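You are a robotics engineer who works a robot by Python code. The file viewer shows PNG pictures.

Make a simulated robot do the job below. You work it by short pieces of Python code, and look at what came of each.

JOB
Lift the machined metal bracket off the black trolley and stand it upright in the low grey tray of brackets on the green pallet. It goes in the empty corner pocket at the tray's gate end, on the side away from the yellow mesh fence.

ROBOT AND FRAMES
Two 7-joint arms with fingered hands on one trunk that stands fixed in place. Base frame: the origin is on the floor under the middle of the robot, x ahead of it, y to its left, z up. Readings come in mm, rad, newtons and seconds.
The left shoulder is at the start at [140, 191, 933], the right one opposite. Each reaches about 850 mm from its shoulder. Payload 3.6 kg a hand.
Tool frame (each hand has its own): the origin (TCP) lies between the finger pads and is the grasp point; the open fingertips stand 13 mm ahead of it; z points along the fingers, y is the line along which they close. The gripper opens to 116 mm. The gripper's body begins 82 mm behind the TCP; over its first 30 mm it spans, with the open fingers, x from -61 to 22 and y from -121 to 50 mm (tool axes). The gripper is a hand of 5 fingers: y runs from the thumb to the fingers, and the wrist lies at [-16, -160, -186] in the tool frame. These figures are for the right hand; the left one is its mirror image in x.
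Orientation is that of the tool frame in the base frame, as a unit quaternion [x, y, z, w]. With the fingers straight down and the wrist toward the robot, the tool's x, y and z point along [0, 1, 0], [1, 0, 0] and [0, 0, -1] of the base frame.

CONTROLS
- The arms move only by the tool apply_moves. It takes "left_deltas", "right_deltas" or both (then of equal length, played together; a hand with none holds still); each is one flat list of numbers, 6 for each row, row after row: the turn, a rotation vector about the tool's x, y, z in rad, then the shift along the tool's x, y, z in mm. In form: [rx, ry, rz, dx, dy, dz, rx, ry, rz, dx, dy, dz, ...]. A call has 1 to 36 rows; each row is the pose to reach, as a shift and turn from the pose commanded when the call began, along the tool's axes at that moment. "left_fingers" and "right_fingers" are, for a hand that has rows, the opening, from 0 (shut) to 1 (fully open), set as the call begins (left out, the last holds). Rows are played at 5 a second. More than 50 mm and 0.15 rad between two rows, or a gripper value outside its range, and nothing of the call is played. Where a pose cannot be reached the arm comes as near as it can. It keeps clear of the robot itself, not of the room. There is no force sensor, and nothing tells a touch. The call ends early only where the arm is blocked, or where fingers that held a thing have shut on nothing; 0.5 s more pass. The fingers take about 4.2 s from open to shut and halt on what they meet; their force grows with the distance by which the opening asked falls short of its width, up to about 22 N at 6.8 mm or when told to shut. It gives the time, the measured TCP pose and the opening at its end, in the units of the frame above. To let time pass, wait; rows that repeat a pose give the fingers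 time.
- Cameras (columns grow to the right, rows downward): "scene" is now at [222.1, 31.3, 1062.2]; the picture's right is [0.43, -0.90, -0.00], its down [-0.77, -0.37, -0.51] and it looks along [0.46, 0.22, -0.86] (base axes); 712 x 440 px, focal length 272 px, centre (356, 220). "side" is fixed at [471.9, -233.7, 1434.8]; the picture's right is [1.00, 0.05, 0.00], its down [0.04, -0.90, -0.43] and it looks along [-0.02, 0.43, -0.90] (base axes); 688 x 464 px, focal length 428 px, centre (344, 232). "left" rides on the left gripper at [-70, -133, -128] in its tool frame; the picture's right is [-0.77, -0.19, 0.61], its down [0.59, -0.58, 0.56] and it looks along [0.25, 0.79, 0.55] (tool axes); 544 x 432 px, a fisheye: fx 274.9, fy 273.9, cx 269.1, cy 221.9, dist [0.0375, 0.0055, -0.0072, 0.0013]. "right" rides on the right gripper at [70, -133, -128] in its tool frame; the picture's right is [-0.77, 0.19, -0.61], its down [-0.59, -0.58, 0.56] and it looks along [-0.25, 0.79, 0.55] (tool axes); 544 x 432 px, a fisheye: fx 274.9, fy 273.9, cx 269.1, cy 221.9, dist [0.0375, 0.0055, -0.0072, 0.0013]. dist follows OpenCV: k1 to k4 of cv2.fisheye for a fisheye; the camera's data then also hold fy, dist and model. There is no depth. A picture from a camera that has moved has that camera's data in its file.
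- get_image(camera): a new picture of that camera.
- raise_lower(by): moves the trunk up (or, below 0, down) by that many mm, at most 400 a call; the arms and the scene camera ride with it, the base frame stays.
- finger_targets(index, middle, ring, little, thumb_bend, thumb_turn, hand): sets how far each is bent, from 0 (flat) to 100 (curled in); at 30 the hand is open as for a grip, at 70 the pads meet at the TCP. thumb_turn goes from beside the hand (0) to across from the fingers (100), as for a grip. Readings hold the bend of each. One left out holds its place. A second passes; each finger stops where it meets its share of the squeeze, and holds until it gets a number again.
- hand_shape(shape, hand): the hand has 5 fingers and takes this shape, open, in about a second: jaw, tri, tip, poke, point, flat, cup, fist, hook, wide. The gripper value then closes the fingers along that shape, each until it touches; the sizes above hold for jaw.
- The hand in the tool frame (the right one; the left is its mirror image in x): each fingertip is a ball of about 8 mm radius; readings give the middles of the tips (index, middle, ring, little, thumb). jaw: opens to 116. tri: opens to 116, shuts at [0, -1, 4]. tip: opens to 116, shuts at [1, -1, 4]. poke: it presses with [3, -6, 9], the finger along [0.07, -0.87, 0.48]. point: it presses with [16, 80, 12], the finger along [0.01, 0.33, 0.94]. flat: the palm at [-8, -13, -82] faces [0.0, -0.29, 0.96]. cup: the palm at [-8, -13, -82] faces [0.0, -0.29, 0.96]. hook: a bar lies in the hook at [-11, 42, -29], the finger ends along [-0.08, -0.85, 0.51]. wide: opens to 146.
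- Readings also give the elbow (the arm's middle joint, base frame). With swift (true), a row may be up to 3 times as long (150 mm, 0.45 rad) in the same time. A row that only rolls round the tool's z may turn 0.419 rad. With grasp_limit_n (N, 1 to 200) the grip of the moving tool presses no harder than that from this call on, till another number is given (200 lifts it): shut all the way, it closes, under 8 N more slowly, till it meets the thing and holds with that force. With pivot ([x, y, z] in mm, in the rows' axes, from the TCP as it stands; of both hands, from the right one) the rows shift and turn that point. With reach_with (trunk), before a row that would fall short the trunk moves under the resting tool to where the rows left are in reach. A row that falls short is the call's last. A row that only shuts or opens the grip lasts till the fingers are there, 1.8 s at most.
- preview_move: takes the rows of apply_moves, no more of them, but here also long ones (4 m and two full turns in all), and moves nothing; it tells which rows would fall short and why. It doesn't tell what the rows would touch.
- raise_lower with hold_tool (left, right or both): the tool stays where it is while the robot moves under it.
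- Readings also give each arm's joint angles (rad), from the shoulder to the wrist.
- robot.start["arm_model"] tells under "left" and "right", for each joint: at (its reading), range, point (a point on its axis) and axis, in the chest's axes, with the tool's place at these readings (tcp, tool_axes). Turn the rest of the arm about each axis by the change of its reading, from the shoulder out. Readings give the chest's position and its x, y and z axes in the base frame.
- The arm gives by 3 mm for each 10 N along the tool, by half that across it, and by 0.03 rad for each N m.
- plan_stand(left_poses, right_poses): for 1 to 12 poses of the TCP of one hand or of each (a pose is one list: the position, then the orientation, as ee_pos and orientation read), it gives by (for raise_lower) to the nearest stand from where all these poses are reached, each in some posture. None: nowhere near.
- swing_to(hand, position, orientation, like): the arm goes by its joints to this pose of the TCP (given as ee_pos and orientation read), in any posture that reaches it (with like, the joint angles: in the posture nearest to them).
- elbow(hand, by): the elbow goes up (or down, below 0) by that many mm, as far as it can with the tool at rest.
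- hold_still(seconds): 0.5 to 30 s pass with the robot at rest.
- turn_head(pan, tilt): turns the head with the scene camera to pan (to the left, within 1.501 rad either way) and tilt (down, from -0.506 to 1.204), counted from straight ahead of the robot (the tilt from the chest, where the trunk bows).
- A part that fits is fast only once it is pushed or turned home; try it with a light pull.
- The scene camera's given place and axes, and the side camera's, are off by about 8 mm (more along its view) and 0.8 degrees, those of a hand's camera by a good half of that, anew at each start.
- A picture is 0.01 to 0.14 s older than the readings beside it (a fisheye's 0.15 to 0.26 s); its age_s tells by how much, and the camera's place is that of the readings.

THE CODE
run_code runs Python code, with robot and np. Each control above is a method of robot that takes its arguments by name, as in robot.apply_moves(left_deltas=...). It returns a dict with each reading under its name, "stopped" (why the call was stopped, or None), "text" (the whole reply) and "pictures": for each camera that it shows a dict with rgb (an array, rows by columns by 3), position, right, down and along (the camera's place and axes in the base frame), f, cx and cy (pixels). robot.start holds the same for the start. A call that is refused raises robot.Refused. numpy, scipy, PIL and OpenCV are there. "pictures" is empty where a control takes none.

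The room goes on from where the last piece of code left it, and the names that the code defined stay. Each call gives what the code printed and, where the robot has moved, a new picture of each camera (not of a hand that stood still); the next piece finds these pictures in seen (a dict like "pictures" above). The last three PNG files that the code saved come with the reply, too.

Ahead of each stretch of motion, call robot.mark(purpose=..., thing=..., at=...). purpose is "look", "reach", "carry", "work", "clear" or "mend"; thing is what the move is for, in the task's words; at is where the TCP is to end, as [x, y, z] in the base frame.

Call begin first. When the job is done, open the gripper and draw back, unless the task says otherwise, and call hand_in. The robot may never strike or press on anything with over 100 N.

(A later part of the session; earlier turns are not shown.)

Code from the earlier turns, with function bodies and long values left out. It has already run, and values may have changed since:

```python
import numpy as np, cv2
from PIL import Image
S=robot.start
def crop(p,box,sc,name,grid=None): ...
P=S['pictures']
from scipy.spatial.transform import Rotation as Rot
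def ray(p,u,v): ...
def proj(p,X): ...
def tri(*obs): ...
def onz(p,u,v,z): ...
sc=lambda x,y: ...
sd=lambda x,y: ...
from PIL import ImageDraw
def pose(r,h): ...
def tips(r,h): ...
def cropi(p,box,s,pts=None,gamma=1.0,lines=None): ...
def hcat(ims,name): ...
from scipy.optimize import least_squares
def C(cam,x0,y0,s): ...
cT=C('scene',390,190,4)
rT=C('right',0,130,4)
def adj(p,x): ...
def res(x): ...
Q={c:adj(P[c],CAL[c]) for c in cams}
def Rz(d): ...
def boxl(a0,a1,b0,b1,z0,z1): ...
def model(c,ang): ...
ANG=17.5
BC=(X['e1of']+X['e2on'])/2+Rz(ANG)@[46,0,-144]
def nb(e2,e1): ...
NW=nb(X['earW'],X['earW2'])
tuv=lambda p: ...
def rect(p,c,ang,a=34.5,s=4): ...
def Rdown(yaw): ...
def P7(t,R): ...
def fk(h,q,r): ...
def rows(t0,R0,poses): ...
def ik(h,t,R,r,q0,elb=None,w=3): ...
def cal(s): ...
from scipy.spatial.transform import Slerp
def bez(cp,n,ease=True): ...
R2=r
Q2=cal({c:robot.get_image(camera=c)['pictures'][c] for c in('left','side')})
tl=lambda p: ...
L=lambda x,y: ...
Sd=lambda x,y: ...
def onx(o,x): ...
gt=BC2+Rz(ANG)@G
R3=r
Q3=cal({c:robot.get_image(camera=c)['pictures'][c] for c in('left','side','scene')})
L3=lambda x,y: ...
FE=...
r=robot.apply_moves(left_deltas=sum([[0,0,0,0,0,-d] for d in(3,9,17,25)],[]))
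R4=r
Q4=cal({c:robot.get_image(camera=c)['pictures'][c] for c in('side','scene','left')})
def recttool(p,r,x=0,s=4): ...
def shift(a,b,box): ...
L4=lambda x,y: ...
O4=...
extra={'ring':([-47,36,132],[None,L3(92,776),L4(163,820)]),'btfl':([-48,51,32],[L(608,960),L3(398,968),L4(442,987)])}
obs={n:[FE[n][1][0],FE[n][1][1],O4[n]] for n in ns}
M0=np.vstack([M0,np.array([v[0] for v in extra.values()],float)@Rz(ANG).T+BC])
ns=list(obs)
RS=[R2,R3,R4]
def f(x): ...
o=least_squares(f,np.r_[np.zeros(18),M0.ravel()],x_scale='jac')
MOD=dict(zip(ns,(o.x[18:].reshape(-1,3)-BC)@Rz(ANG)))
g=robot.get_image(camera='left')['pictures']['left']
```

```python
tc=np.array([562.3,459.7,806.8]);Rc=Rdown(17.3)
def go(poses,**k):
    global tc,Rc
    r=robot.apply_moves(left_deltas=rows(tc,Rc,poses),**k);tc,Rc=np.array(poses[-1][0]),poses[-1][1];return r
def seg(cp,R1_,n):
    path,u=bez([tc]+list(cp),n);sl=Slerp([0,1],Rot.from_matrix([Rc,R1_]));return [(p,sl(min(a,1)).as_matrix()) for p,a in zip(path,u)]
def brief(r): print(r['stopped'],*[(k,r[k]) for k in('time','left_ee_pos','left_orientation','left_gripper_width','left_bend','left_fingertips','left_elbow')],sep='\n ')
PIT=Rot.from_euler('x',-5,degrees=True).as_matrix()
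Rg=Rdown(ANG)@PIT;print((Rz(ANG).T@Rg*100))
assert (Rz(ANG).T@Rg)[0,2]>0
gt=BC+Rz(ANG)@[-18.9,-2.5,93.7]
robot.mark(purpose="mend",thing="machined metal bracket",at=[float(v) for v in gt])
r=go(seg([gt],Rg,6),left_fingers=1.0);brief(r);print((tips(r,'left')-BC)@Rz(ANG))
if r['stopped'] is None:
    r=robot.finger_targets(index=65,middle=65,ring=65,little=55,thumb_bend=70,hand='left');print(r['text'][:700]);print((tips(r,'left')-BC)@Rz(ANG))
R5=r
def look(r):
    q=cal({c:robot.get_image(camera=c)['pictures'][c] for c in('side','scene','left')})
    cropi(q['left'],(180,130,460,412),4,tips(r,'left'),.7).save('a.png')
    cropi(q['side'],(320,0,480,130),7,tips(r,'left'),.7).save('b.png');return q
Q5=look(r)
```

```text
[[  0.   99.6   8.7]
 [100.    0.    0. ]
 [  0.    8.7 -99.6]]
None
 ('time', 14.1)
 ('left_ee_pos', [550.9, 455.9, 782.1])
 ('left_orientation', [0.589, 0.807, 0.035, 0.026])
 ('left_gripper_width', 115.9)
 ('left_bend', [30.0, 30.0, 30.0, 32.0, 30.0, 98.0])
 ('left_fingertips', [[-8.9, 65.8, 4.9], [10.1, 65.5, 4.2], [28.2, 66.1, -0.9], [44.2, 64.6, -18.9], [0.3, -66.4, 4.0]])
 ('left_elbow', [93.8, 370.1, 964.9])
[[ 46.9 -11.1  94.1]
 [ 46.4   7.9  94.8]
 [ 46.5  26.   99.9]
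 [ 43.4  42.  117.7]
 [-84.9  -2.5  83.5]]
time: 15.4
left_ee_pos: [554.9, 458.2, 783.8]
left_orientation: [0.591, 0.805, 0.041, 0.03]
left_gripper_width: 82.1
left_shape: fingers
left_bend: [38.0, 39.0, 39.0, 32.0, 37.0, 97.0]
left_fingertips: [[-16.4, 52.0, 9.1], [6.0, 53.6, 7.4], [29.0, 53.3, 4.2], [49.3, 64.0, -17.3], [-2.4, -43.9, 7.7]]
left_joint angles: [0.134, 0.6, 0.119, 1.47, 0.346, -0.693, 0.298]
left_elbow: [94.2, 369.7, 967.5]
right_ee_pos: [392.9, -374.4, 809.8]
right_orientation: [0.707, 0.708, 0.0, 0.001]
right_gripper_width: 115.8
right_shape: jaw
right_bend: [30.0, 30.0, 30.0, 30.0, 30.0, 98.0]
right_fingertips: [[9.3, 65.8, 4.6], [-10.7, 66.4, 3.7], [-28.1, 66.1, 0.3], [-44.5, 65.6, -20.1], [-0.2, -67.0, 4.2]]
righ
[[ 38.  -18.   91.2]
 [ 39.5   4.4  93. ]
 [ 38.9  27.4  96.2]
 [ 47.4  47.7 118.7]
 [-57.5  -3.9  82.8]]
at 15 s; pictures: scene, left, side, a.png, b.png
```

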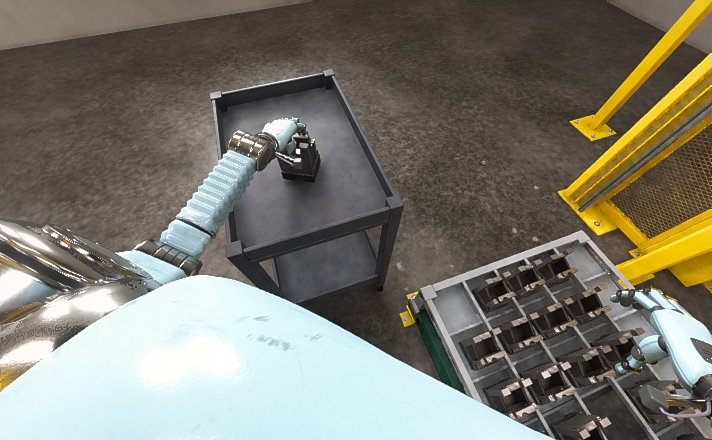

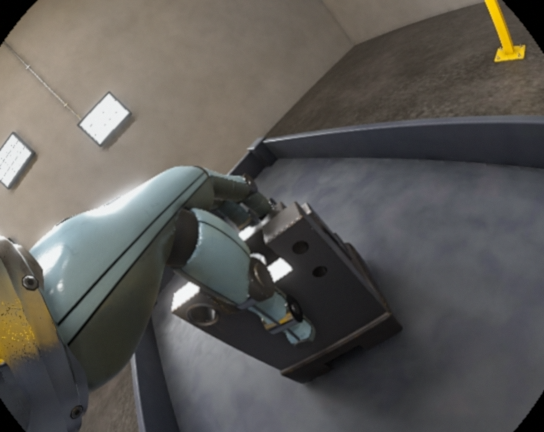

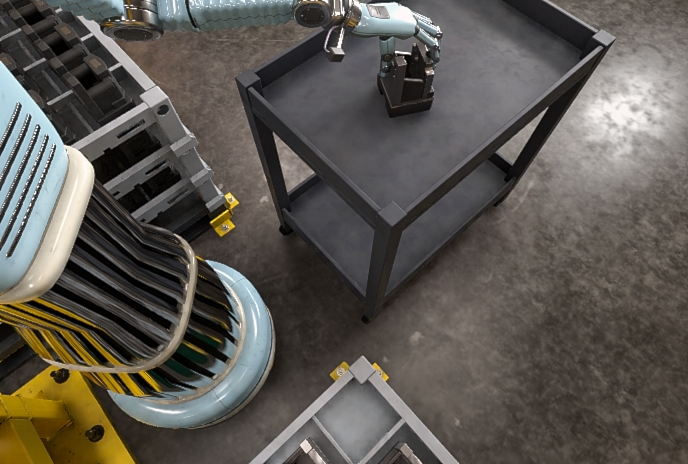

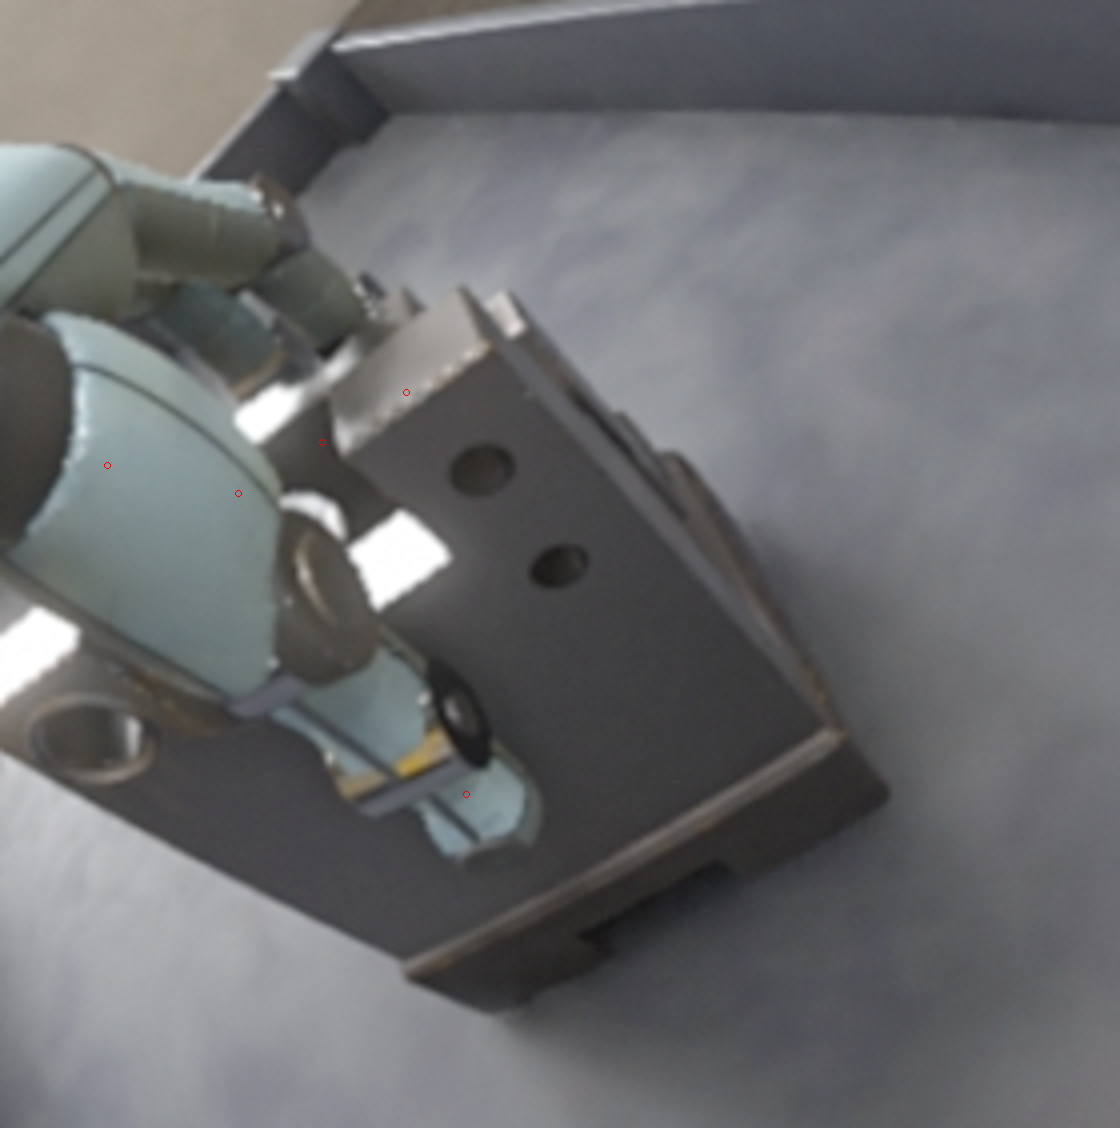

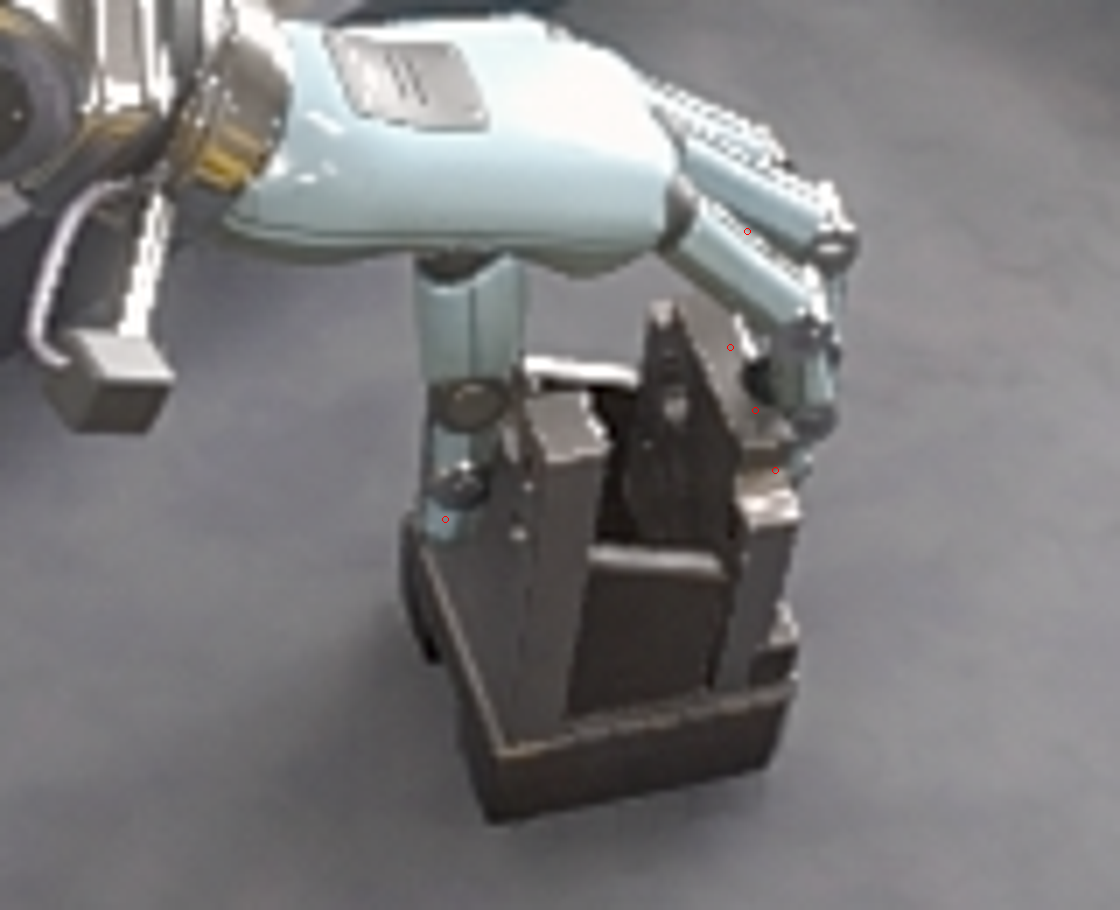

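```python
robot.mark(purpose="carry",thing="machined metal bracket",at=[float(v) for v in gt+[0,0,20]])
r=go(seg([gt+[0,0,20]],Rg,6));brief(r);print((tips(r,'left')-BC)@Rz(ANG));R6=r
Q6=look(r)
print(shift(Q['side'],Q5['side'],(382,98,405,122)),shift(Q['side'],Q5['side'],(418,90,442,115)))
```

```text
None
 ('time', 16.9)
 ('left_ee_pos', [550.1, 456.6, 784.5])
 ('left_orientation', [0.59, 0.806, 0.034, 0.022])
 ('left_gripper_width', 83.3)
 ('left_bend', [38.0, 38.0, 39.0, 27.0, 37.0, 97.0])
 ('left_fingertips', [[-14.9, 53.0, 8.7], [6.0, 53.6, 7.4], [29.0, 53.3, 4.2], [49.4, 67.8, -22.4], [-4.2, -44.7, 8.1]])
 ('left_elbow', [90.8, 368.2, 966.9])
[[ 33.9 -16.4  91.2]
 [ 34.3   4.5  92.6]
 [ 33.7  27.5  95.9]
 [ 46.   47.8 123.7]
 [-63.6  -5.8  84. ]]
(0.964, [-0.57, 0.29]) (0.987, [-0.61, 0.25])
at 17 s; pictures: scene, left, side, a.png, b.png
```

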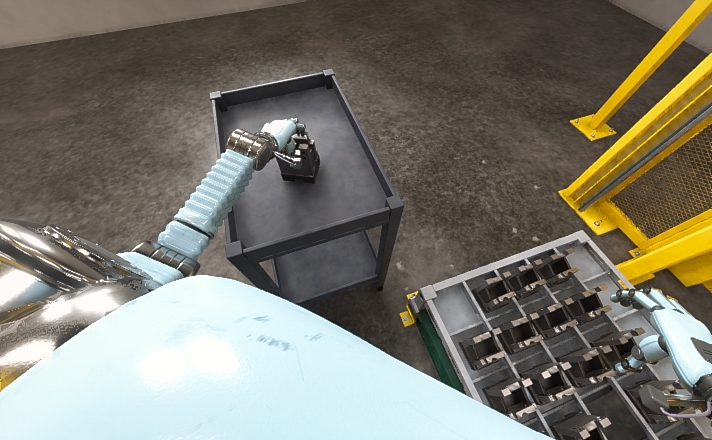

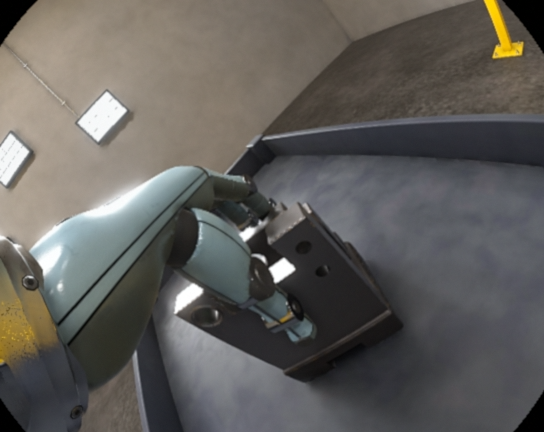

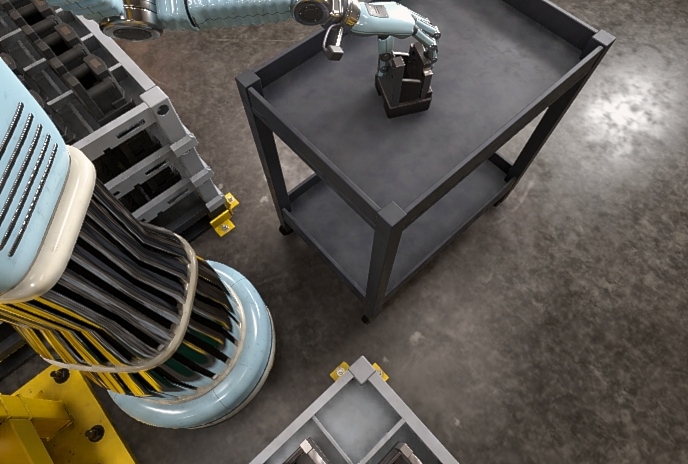

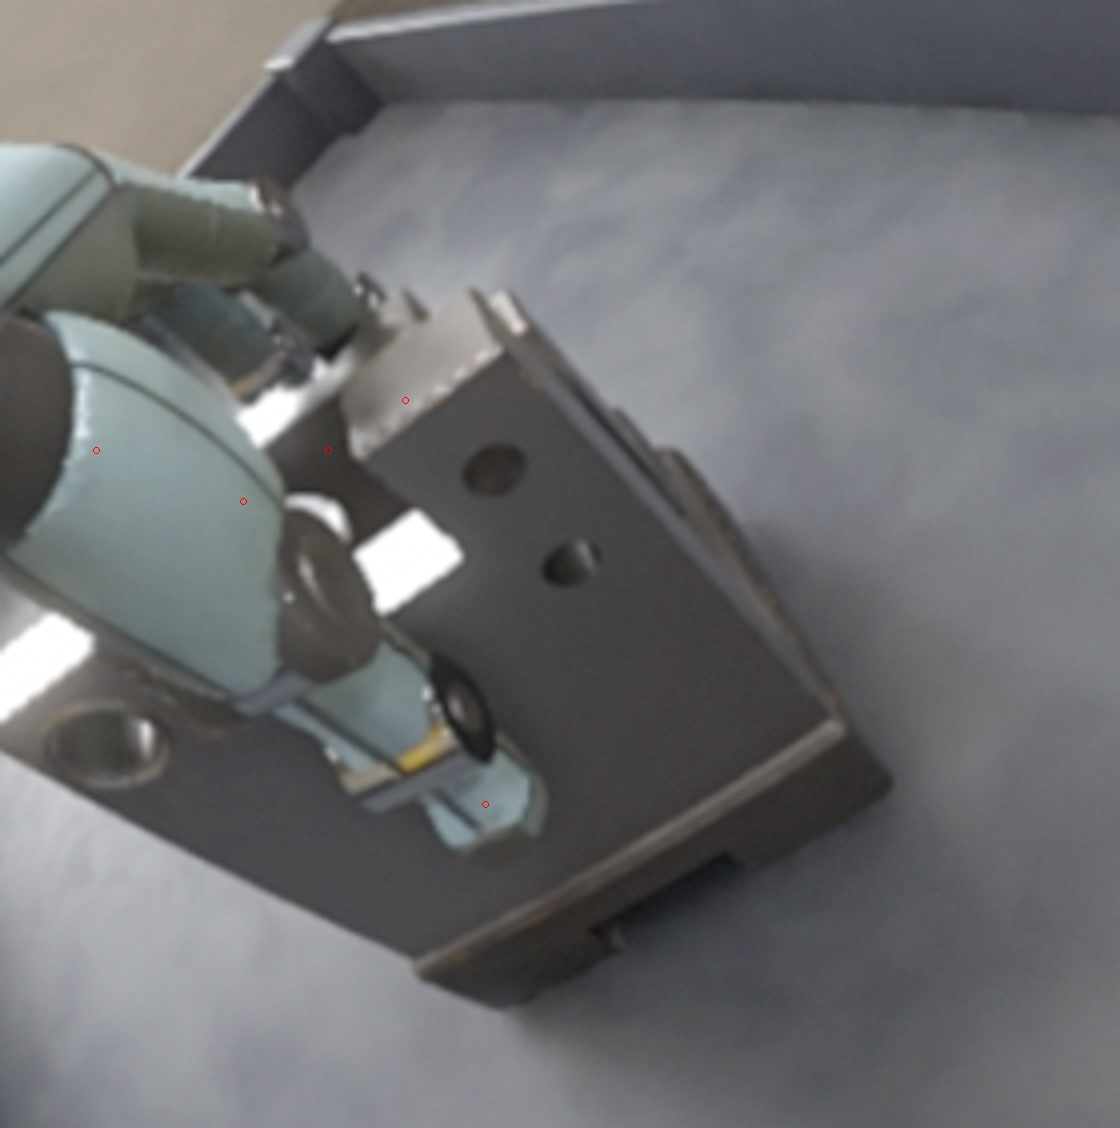

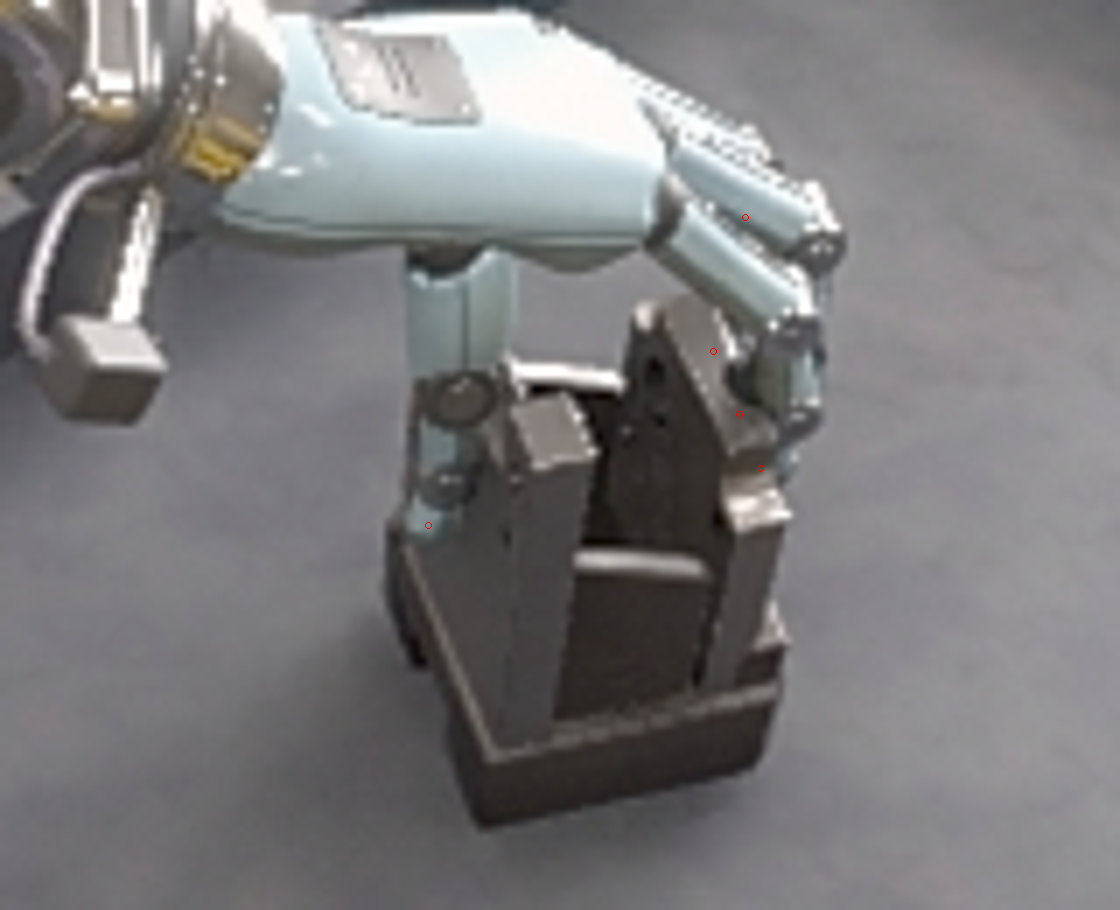

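```python
print(R6['text']);print(tc,R5['chest position'],R5['left_joint angles'])
print(fk('left',R6['left_joint angles'],R6)[0])
for bx in[(382,98,405,122),(418,90,442,115),(362,3,392,20)]: print(shift(Q5['side'],Q6['side'],bx))
hcat([cropi(q['scene'],(255,110,335,190),6,None,.6) for q in(Q5,Q6)],'a.png')
```

```text
time: 16.9
left_ee_pos: [550.1, 456.6, 784.5]
left_orientation: [0.59, 0.806, 0.034, 0.022]
left_gripper_width: 83.3
left_shape: fingers
left_bend: [38.0, 38.0, 39.0, 27.0, 37.0, 97.0]
left_fingertips: [[-14.9, 53.0, 8.7], [6.0, 53.6, 7.4], [29.0, 53.3, 4.2], [49.4, 67.8, -22.4], [-4.2, -44.7, 8.1]]
left_joint angles: [0.122, 0.604, 0.124, 1.504, 0.342, -0.737, 0.307]
left_elbow: [90.8, 368.2, 966.9]
right_ee_pos: [394.7, -373.7, 809.7]
right_orientation: [0.707, 0.708, -0.001, 0.001]
right_gripper_width: 115.8
right_shape: jaw
right_bend: [30.0, 30.0, 30.0, 30.0, 30.0, 98.0]
right_fingertips: [[9.3, 65.8, 4.6], [-10.7, 66.4, 3.7], [-28.1, 66.1, 0.3], [-44.5, 65.6, -20.1], [-0.2, -67.0, 4.2]]
right_joint angles: [-0.384, 0.867, 0.073, 2.054, 0.593, -0.693, 0.325]
right_elbow: [-49.6, -432.3, 1035.2]
left joints allow a turn about the tool's z of: [0.349, -1.745]
trunk travel left (down, up): [-414.0, 349.0]
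chest position: [24.5, 1.8, 1220.7]
chest axes: [[0.9973, -0.0005, -0.0732], [0.0003, 1.0, -0.0018], [0.0732, 0.0018, 0.9973]]
head pan, tilt: [0.449, 1.031]
[551.1 456.  802.5] [22.0, 1.0, 1220.9] [0.134, 0.6, 0.119, 1.47, 0.346, -0.693, 0.298]
[549.7 457.1 784.7]
(0.958, [-1.66, 0.53])
(0.989, [-1.68, 0.08])
(0.958, [-1.14, -1.03])
at 17 s; pictures: a.png
```

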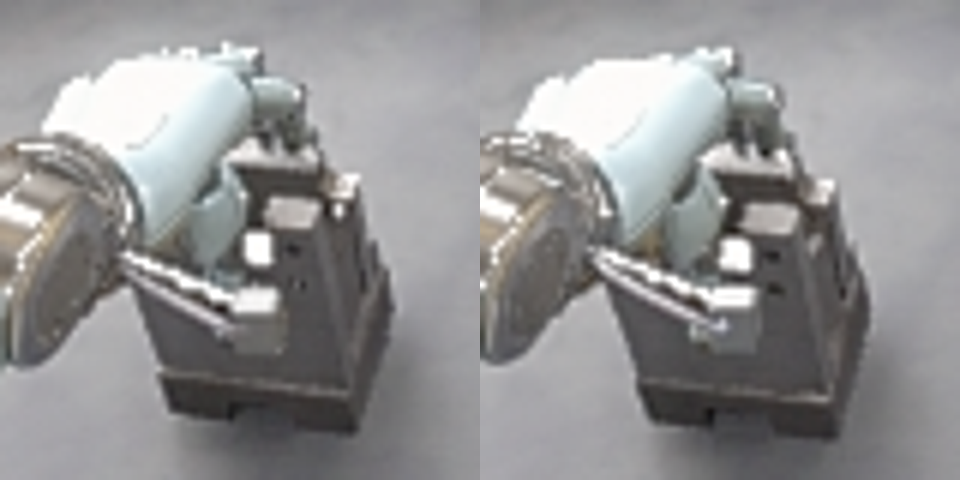

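```python
robot.mark(purpose="carry",thing="machined metal bracket",at=[float(v) for v in gt+[0,0,42]])
r=go(seg([gt+[0,0,42]],Rg,5));brief(r);print((tips(r,'left')-BC)@Rz(ANG),r['chest position']);R7=r
Q7=look(r)
for bx in[(380,98,403,122),(416,90,440,115)]: print(shift(Q6['side'],Q7['side'],bx))
print(shift(Q6['left'],Q7['left'],(290,235,335,282)),shift(Q6['left'],Q7['left'],(370,295,410,335)))
```

```text
None
 ('time', 18.4)
 ('left_ee_pos', [555.1, 453.5, 829.9])
 ('left_orientation', [0.591, 0.805, 0.037, 0.028])
 ('left_gripper_width', 54.9)
 ('left_bend', [46.0, 46.0, 47.0, 24.0, 70.0, 98.0])
 ('left_fingertips', [[-14.7, 40.4, 11.9], [6.4, 41.9, 6.8], [29.4, 41.8, 4.9], [51.0, 71.1, -24.0], [-4.0, -28.8, 7.7]])
 ('left_elbow', [95.6, 383.5, 974.2])
[[ 25.5 -20.8 133. ]
 [ 26.5   0.3 138.2]
 [ 26.3  23.3 140. ]
 [ 52.8  44.9 171.5]
 [-43.8 -10.  130.7]] [22.0, -2.2, 1220.8]
(0.978, [-0.95, 0.29])
(0.995, [-1.0, 0.04])
Traceback (most recent call last):
  File "code20", line 6, in <module>
    print(shift(Q6['left'],Q7['left'],(290,235,335,282)),shift(Q6['left'],Q7['left'],(370,295,410,335)))
          ~~~~~^^^^^^^^^^^^^^^^^^^^^^^^^^^^^^^^^^^^^^^^^
  File "code16", line 5, in shift
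    cc,W=cv2.findTransformECC(A[y0:y1,x0:x1].copy(),B,W,cv2.MOTION_TRANSLATION,(3,100,1e-6),None,1);return round(cc,3),(W[:,2]-[x0,y0]).round(2).tolist()
         ~~~~~~~~~~~~~~~~~~~~^^^^^^^^^^^^^^^^^^^^^^^^^^^^^^^^^^^^^^^^^^^^^^^^^^^^^^^^^^^^^^^^^^^^^^
cv2.error: OpenCV(4.12.0) /io/opencv/modules/video/src/ecc.cpp:589: error: (-7:Iterations do not converge) The algorithm stopped before its convergence. The correlation is going to be minimized. Images may be uncorrelated or non-overlapped in function 'findTransformECC'
at 18 s; pictures: scene, left, side, a.png, b.png
```

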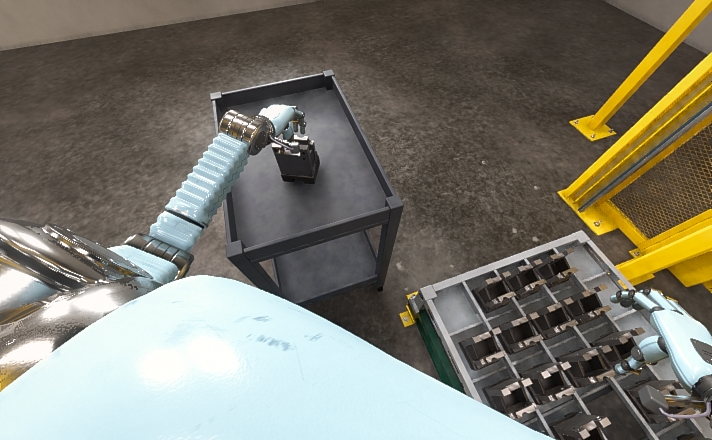

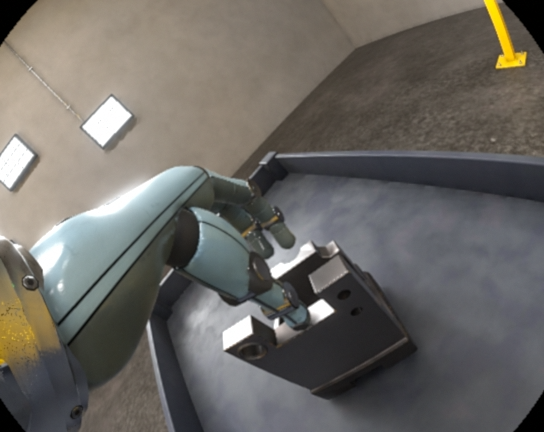

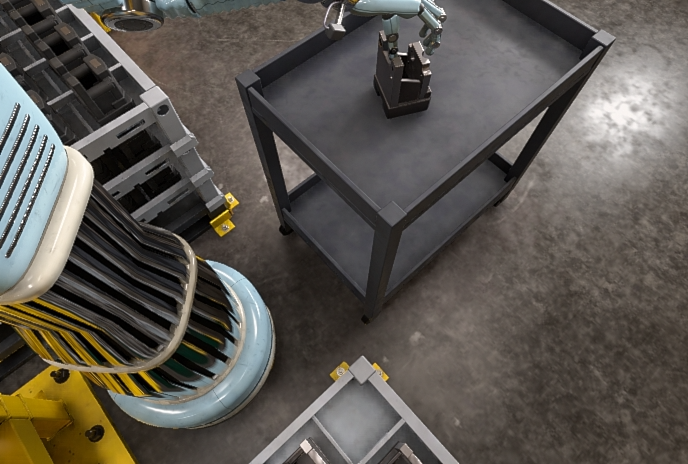

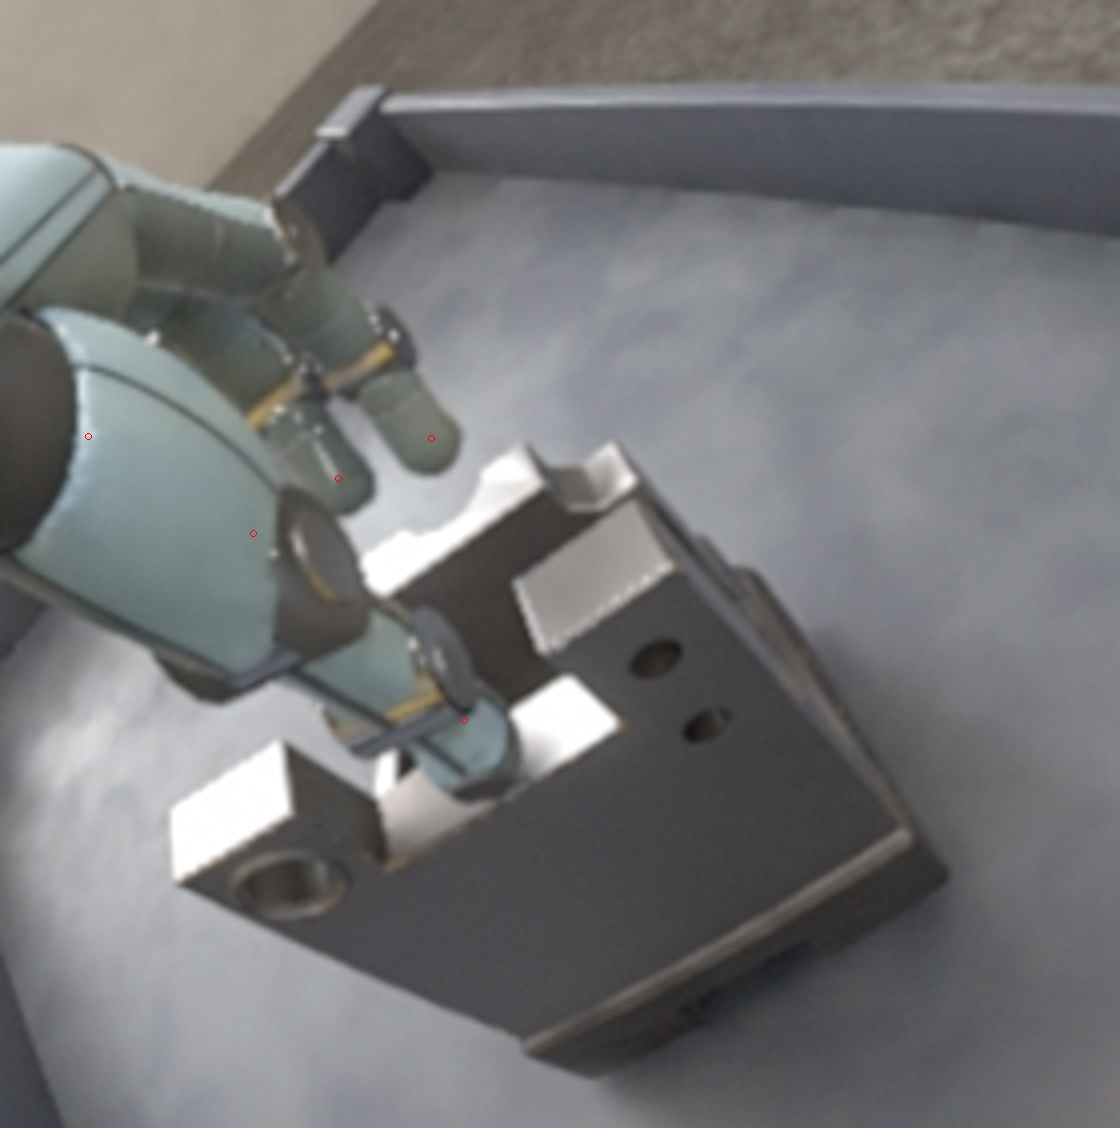

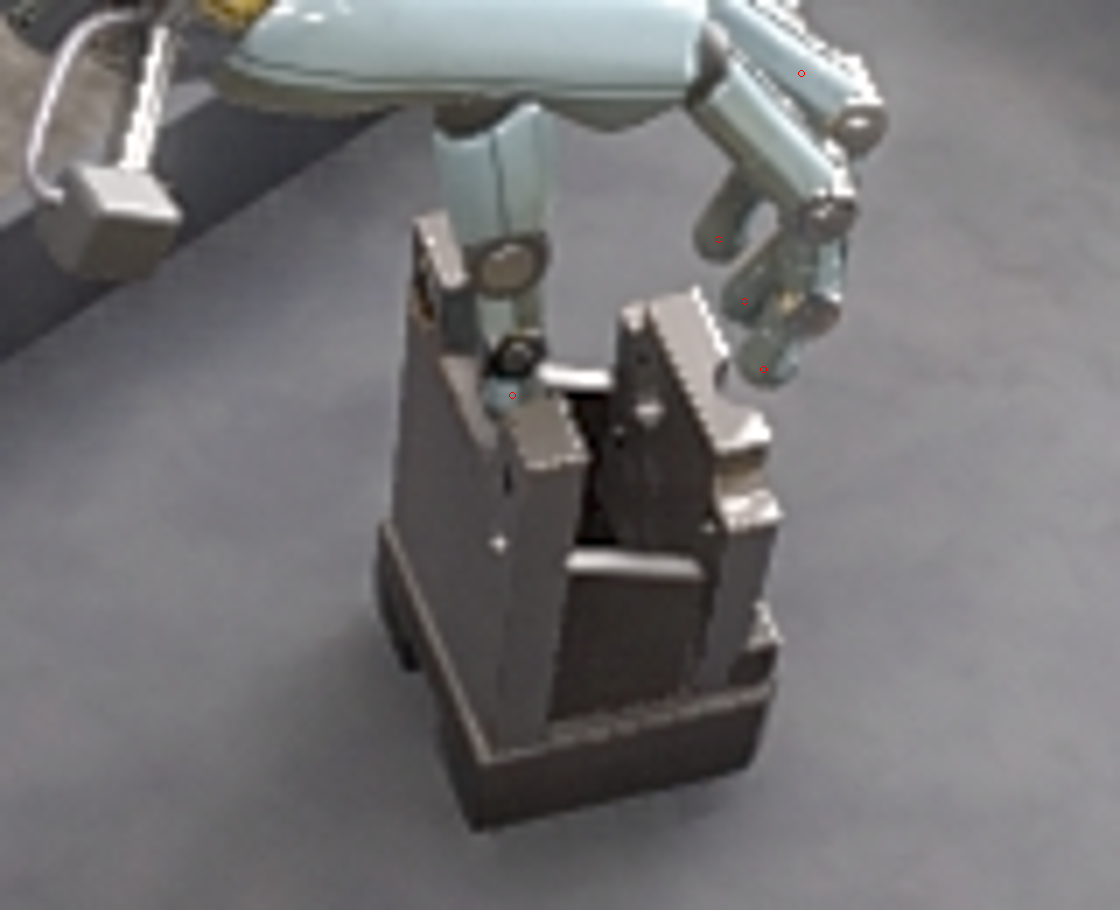

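```python
import time;time.sleep(2.0)
raw={c:robot.get_image(camera=c)['pictures'][c] for c in('side','scene','left')};Q8=cal(raw)
def tcp_from_cam(p):
    M=np.stack([p['right'],p['down'],p['along']],1);p0=P['left'];M0_=np.stack([p0['right'],p0['down'],p0['along']],1)
    t_,R_=pose(S,'left');D=M@np.linalg.inv(M0_);return p['position']+D@(t_-p0['position']),D@R_
t_,R_=tcp_from_cam(raw['left']);print(t_,Rot.from_matrix(R_).as_quat().round(4).tolist(),tc)
print(R7['text'])
for R_ in(R5,R6,R7):
    Cc=np.array(R_['chest axes']).T;t_,M_=pose(R_,'left');tf,Mf,_=fk('left',R_['left_joint angles'],R_)
    print(Cc.T@(t_-R_['chest position']),Cc.T@(tf-R_['chest position']),Rot.from_matrix(Rg.T@M_).as_rotvec()*1000,Rot.from_matrix(Rg.T@Mf).as_rotvec()*1000)
cropi(Q8['left'],(180,130,460,412),4,None,.7).save('a.png')
hcat([cropi(Q8['side'],(340,0,470,130),6,None,.7),cropi(Q8['scene'],(255,90,335,190),8,None,.6)],'b.png')
```

```text
[553.9 453.7 829.7] [0.5915, 0.8049, 0.037, 0.0283] [551.1 456.  824.5]
time: 18.4
left_ee_pos: [555.1, 453.5, 829.9]
left_orientation: [0.591, 0.805, 0.037, 0.028]
left_gripper_width: 54.9
left_shape: fingers
left_bend: [46.0, 46.0, 47.0, 24.0, 70.0, 98.0]
left_fingertips: [[-14.7, 40.4, 11.9], [6.4, 41.9, 6.8], [29.4, 41.8, 4.9], [51.0, 71.1, -24.0], [-4.0, -28.8, 7.7]]
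left_joint angles: [0.136, 0.646, 0.147, 1.593, 0.374, -0.836, 0.325]
left_elbow: [95.6, 383.5, 974.2]
right_ee_pos: [392.5, -375.3, 809.2]
right_orientation: [0.708, 0.706, 0.001, 0.0]
right_gripper_width: 115.8
right_shape: jaw
right_bend: [30.0, 30.0, 30.0, 30.0, 30.0, 98.0]
right_fingertips: [[9.3, 65.8, 4.6], [-10.7, 66.4, 3.7], [-28.1, 66.1, 0.3], [-44.5, 65.6, -20.1], [-0.2, -67.0, 4.2]]
right_joint angles: [-0.387, 0.864, 0.075, 2.054, 0.59, -0.691, 0.325]
right_elbow: [-55.1, -428.0, 1035.9]
left joints allow a turn about the tool's z of: [0.349, -1.745]
trunk travel left (down, up): [-414.0, 349.0]
chest position: [22.0, -2.2, 1220.8]
chest axes: [[0.9975, -0.0002, -0.0702], [0.0002, 1.0, 0.0004], [0.0702, -0.0005, 0.9975]]
head pan, tilt: [0.449, 1.031]
[ 562.8  457.4 -397.6] [ 562.5  457.1 -397.6] [-14.4   0.    1.2] [-15.1  -0.2   1.1]
[ 555.9  455.7 -395.7] [ 555.5  456.3 -395.5] [ 6.4  4.8 -1.4] [ 7.1  5.7 -3.2]
[ 559.1  455.7 -352.7] [ 559.5  455.8 -353.5] [-5.6 -1.5  1.1] [-6.9 -1.  -1.8]
at 18 s; pictures: a.png, b.png
```

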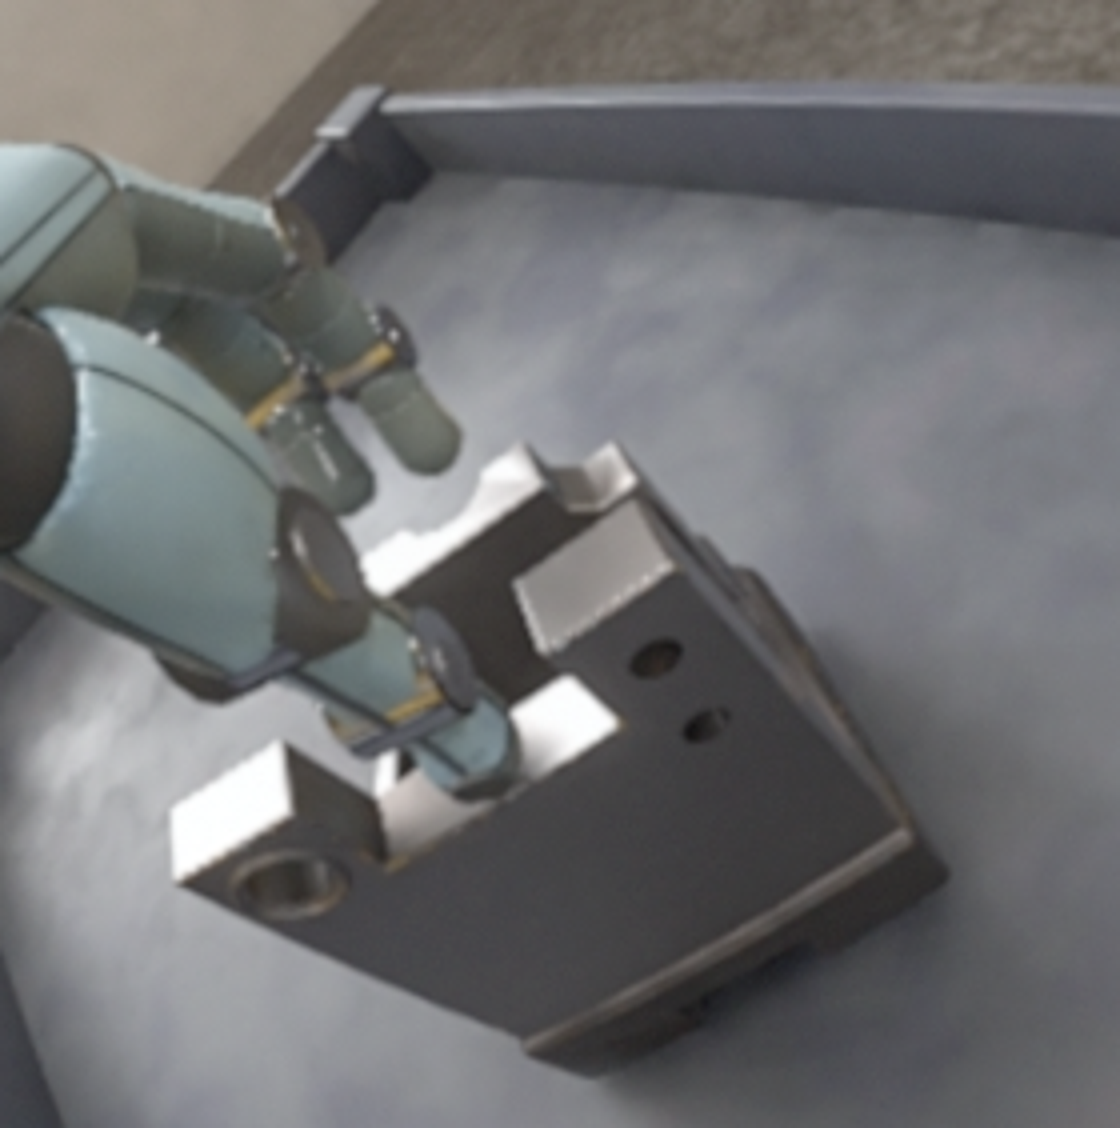

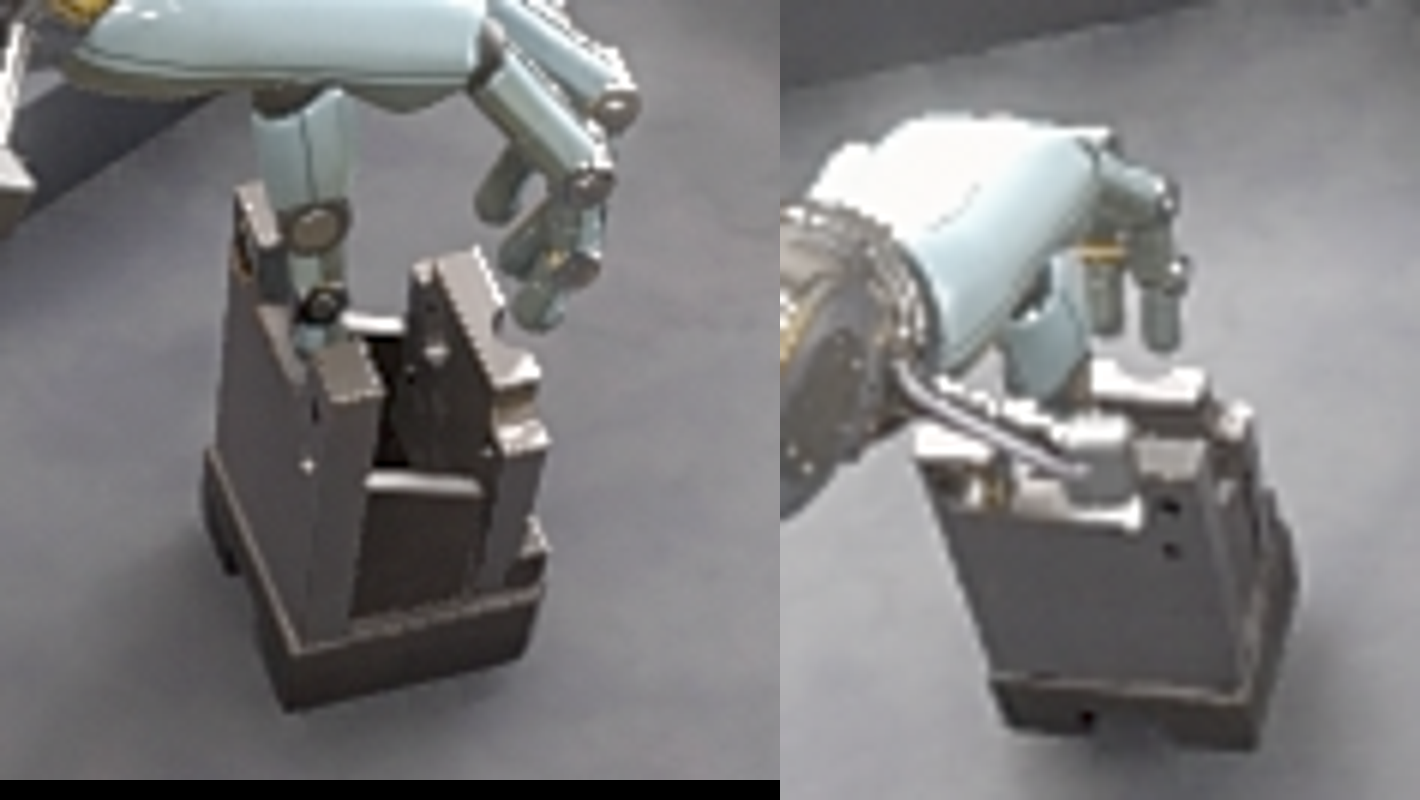

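```python
L7=lambda x,y:(180+x/4,130+y/4)
O7={'e2on':L7(677,567),'e2of':L7(547,655),'e2in':L7(637,503),'btnl':L7(912,835),'bbnl':L7(950,876),'h1':L7(656,657),'h2':L7(706,723),'p2no':L7(525,443),'sad':L7(622,723),'ring':L7(290,886),'btfl':L7(522,1047)}
def fitb(p,O,c0,a0,full=False):
    def TR(x): return (c0+x[:3],Rot.from_rotvec([x[4],x[5],0]).as_matrix()@Rz(a0+x[3]))
    def f(x):
        c,R=TR(x);return np.r_[np.concatenate([proj(p,c+R@MOD[n])[0]-uv for n,uv in O.items()]),x[4:6]*(0 if full else 1e4)]
    o=least_squares(f,np.zeros(6),x_scale='jac');return TR(o.x)+(a0+o.x[3],np.degrees(o.x[4:6]),np.abs(o.fun).max())
c,R,a,tilt,e=fitb(Q7['left'],O7,BC,ANG);print(c,a,Rz(ANG).T@(c-BC),e)
for bx,uv in[((382,98,405,122),(392,110)),((418,90,442,115),(431,103))]:
    s=shift(Q['side'],Q8['side'],bx);print(s,Rz(ANG).T@(onz(Q['side'],uv[0]+s[1][0],uv[1]+s[1][1],705)-onz(Q['side'],*uv,705)))
# inner features from the untouched pose
bf=lambda p:Rz(ANG).T@(p-BC)
sBq=lambda x,y:(Q['side'],350+x/8,15+y/8);cBq=lambda x,y:(Q['scene'],160+x/7,30+y/7)
def ona(o,a):
    p,d=ray(*o);p=bf(p);d=Rz(ANG).T@d;return p+d*(a-p[0])/d[0]
print('plate2 inner top',bf(tri(sBq(612,392),cBq(632,175))[0]))
print('near web at plate2',ona(sBq(590,522),18),ona(cBq(700,318),18),'at ear',ona(sBq(412,512),-29.5))
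print('far web',ona(sBq(505,308),18),ona(L(497,708),18),ona(sBq(365,300),-25))
# webs on the twin in the tray
for n,a_,b_ in[('near web ear',rT(356,657),cT(468,765)),('near web p2',rT(382,822),cT(500,845)),('far web ear',rT(612,630),cT(580,722)),('far web p2',rT(636,765),cT(617,792))]:
    p,e=tri((Q[a_[0]],)+a_[1:],(Q[b_[0]],)+b_[1:]);print(n,Rz(NW[1]).T@(p-NW[0]),e)
```

```text
[562.3 458.4 687.8] 18.995526007484678 [-7.5 -3.6 -1. ] 1.002158049268246
(0.966, [-3.24, 1.09]) [-7.6 -1.1  0. ]
(0.986, [-3.35, 0.35]) [-7.4  0.9  0. ]
plate2 inner top [ 18.8 -33.3 117.4]
near web at plate2 [ 18.  -37.6  79.6] [ 18.  -40.3  79.7] at ear [-29.5 -32.9  90.6]
far web [18.  33.5 85.7] [18.  40.8 71.2] [-25.   25.7 104.9]
near web ear [-24.4 -42.6 100.1] [2.5, 2.5]
near web p2 [ 16.7 -41.7  82.4] [2.0, 2.0]
far web ear [-21.4  29.8 105.3] [4.2, 4.2]
far web p2 [16.  31.9 92.5] [2.5, 2.5]
at 18 s; pictures: none, as the robot has not moved
```

```python
B2=BC+Rz(ANG)@[-7.5,-0.8,0];A2=18.9
def pitch(d): return Rot.from_euler('x',-d,degrees=True).as_matrix()
Rg=Rdown(A2)@pitch(2);gt=B2+Rz(A2)@[-30.7,-4,100]
robot.mark(purpose="mend",thing="machined metal bracket",at=[float(v) for v in gt])
r=robot.hand_shape(shape='wide',hand='left');brief(r);print(tc,r['chest position']);R8=r
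```

```text
None
 ('time', 19.3)
 ('left_ee_pos', [551.6, 456.0, 824.4])
 ('left_orientation', [0.588, 0.808, 0.035, 0.025])
 ('left_gripper_width', 141.5)
 ('left_bend', [23.0, 24.0, 24.0, 16.0, 38.0, 97.0])
 ('left_fingertips', [[-8.4, 80.0, -4.2], [10.1, 79.0, -4.1], [27.6, 77.2, -7.9], [45.1, 77.3, -32.2], [-1.4, -76.1, -2.5]])
 ('left_elbow', [91.1, 380.8, 973.3])
[551.1 456.  824.5] [22.2, -1.8, 1220.6]
at 19 s; pictures: scene, left, side
```

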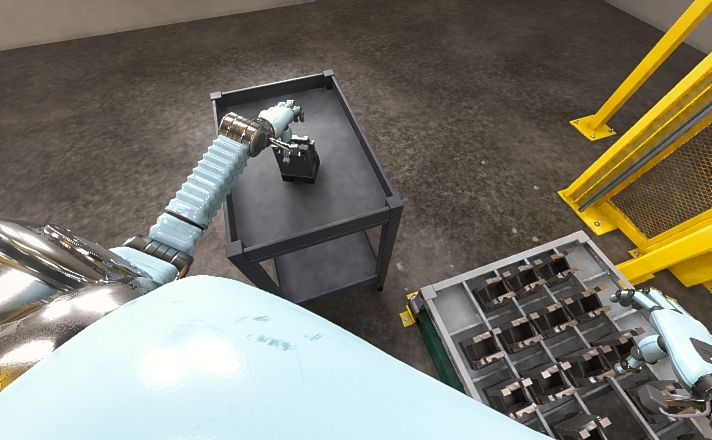

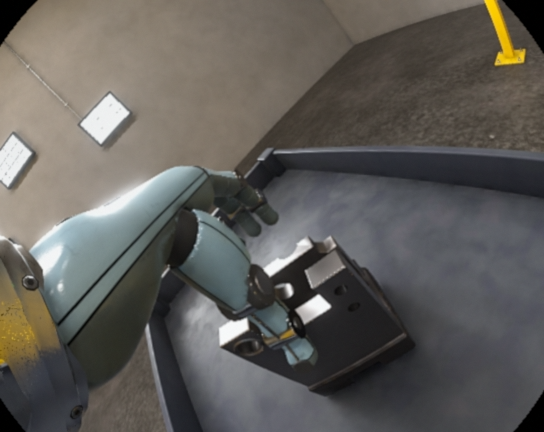

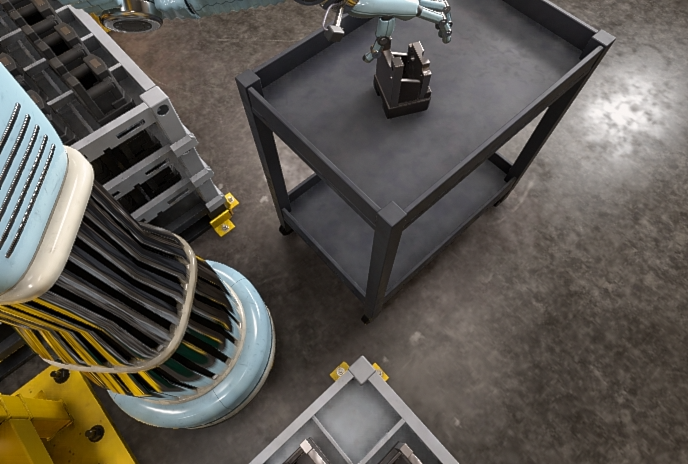

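```python
Rg=Rdown(A2)@pitch(1);gt=B2+Rz(A2)@[-29.7,-4,99]
b2=lambda p:(np.array(p)-B2)@Rz(A2)
def rep(r):
    t_,M_=pose(r,'left')
    print(r['stopped'],r['time'],'w',r['left_gripper_width'],r['left_bend'],'off',Rz(A2).T@(t_-tc),Rot.from_matrix(Rc.T@M_).as_rotvec()*1000,'chest',r['chest position'])
    print('  tool',r['left_fingertips']);print('  brk',b2(tips(r,'left')).round(1).tolist())
robot.mark(purpose="mend",thing="machined metal bracket",at=[float(v) for v in gt])
r=go(seg([gt],Rg,5));rep(r)
if r['stopped'] is None:
    r=go([(tc,Rc)],left_fingers=0.0);rep(r)
    r=robot.hold_still(seconds=3.0);rep(r)
R9=r;Q9=look(r)
for bx in[(380,98,403,122),(416,90,440,115)]: print(shift(Q8['side'],Q9['side'],bx))
```

```text
None 20.6 w 145.6 [22.0, 23.0, 22.0, 16.0, 38.0, 97.0] off [ 0.1  0.8 -0.4] [-5.3 -0.9  1.7] chest [22.3, -1.7, 1220.6]
  tool [[-8.8, 79.4, -5.7], [9.3, 79.7, -4.9], [27.0, 82.9, -10.1], [45.1, 77.3, -32.2], [-0.5, -80.5, -3.4]]
  brk [[49.6, -12.1, 106.1], [50.0, 6.0, 105.3], [53.1, 23.7, 110.5], [47.0, 41.8, 132.5], [-110.2, -3.6, 100.1]]
None 25.8 w 106.2 [32.0, 31.0, 32.0, 33.0, 0.0, 100.0] off [ 5.6 -1.1  3. ] [-15.3  -1.2   1.7] chest [23.1, 0.3, 1220.4]
  tool [[-8.7, 62.9, 5.3], [9.3, 63.3, 4.8], [28.2, 64.6, 0.4], [44.3, 64.5, -18.4], [0.3, -39.4, 5.8]]
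  brk [[38.9, -13.9, 98.7], [39.3, 4.1, 99.2], [40.5, 23.0, 103.6], [39.8, 39.1, 122.4], [-63.3, -4.7, 94.9]]
None 29.0 w 106.2 [32.0, 31.0, 32.0, 33.0, 0.0, 100.0] off [ 5.6 -1.1  3. ] [-15.3  -1.2   1.7] chest [23.1, 0.3, 1220.4]
  tool [[-8.7, 62.9, 5.3], [9.3, 63.3, 4.8], [28.2, 64.6, 0.4], [44.3, 64.5, -18.4], [0.3, -39.4, 5.8]]
  brk [[38.9, -13.9, 98.7], [39.3, 4.1, 99.2], [40.5, 23.0, 103.6], [39.8, 39.1, 122.4], [-63.3, -4.7, 94.9]]
(0.99, [-0.08, -0.0])
(0.997, [-0.04, -0.03])
at 29 s; pictures: scene, left, side, a.png, b.png
```

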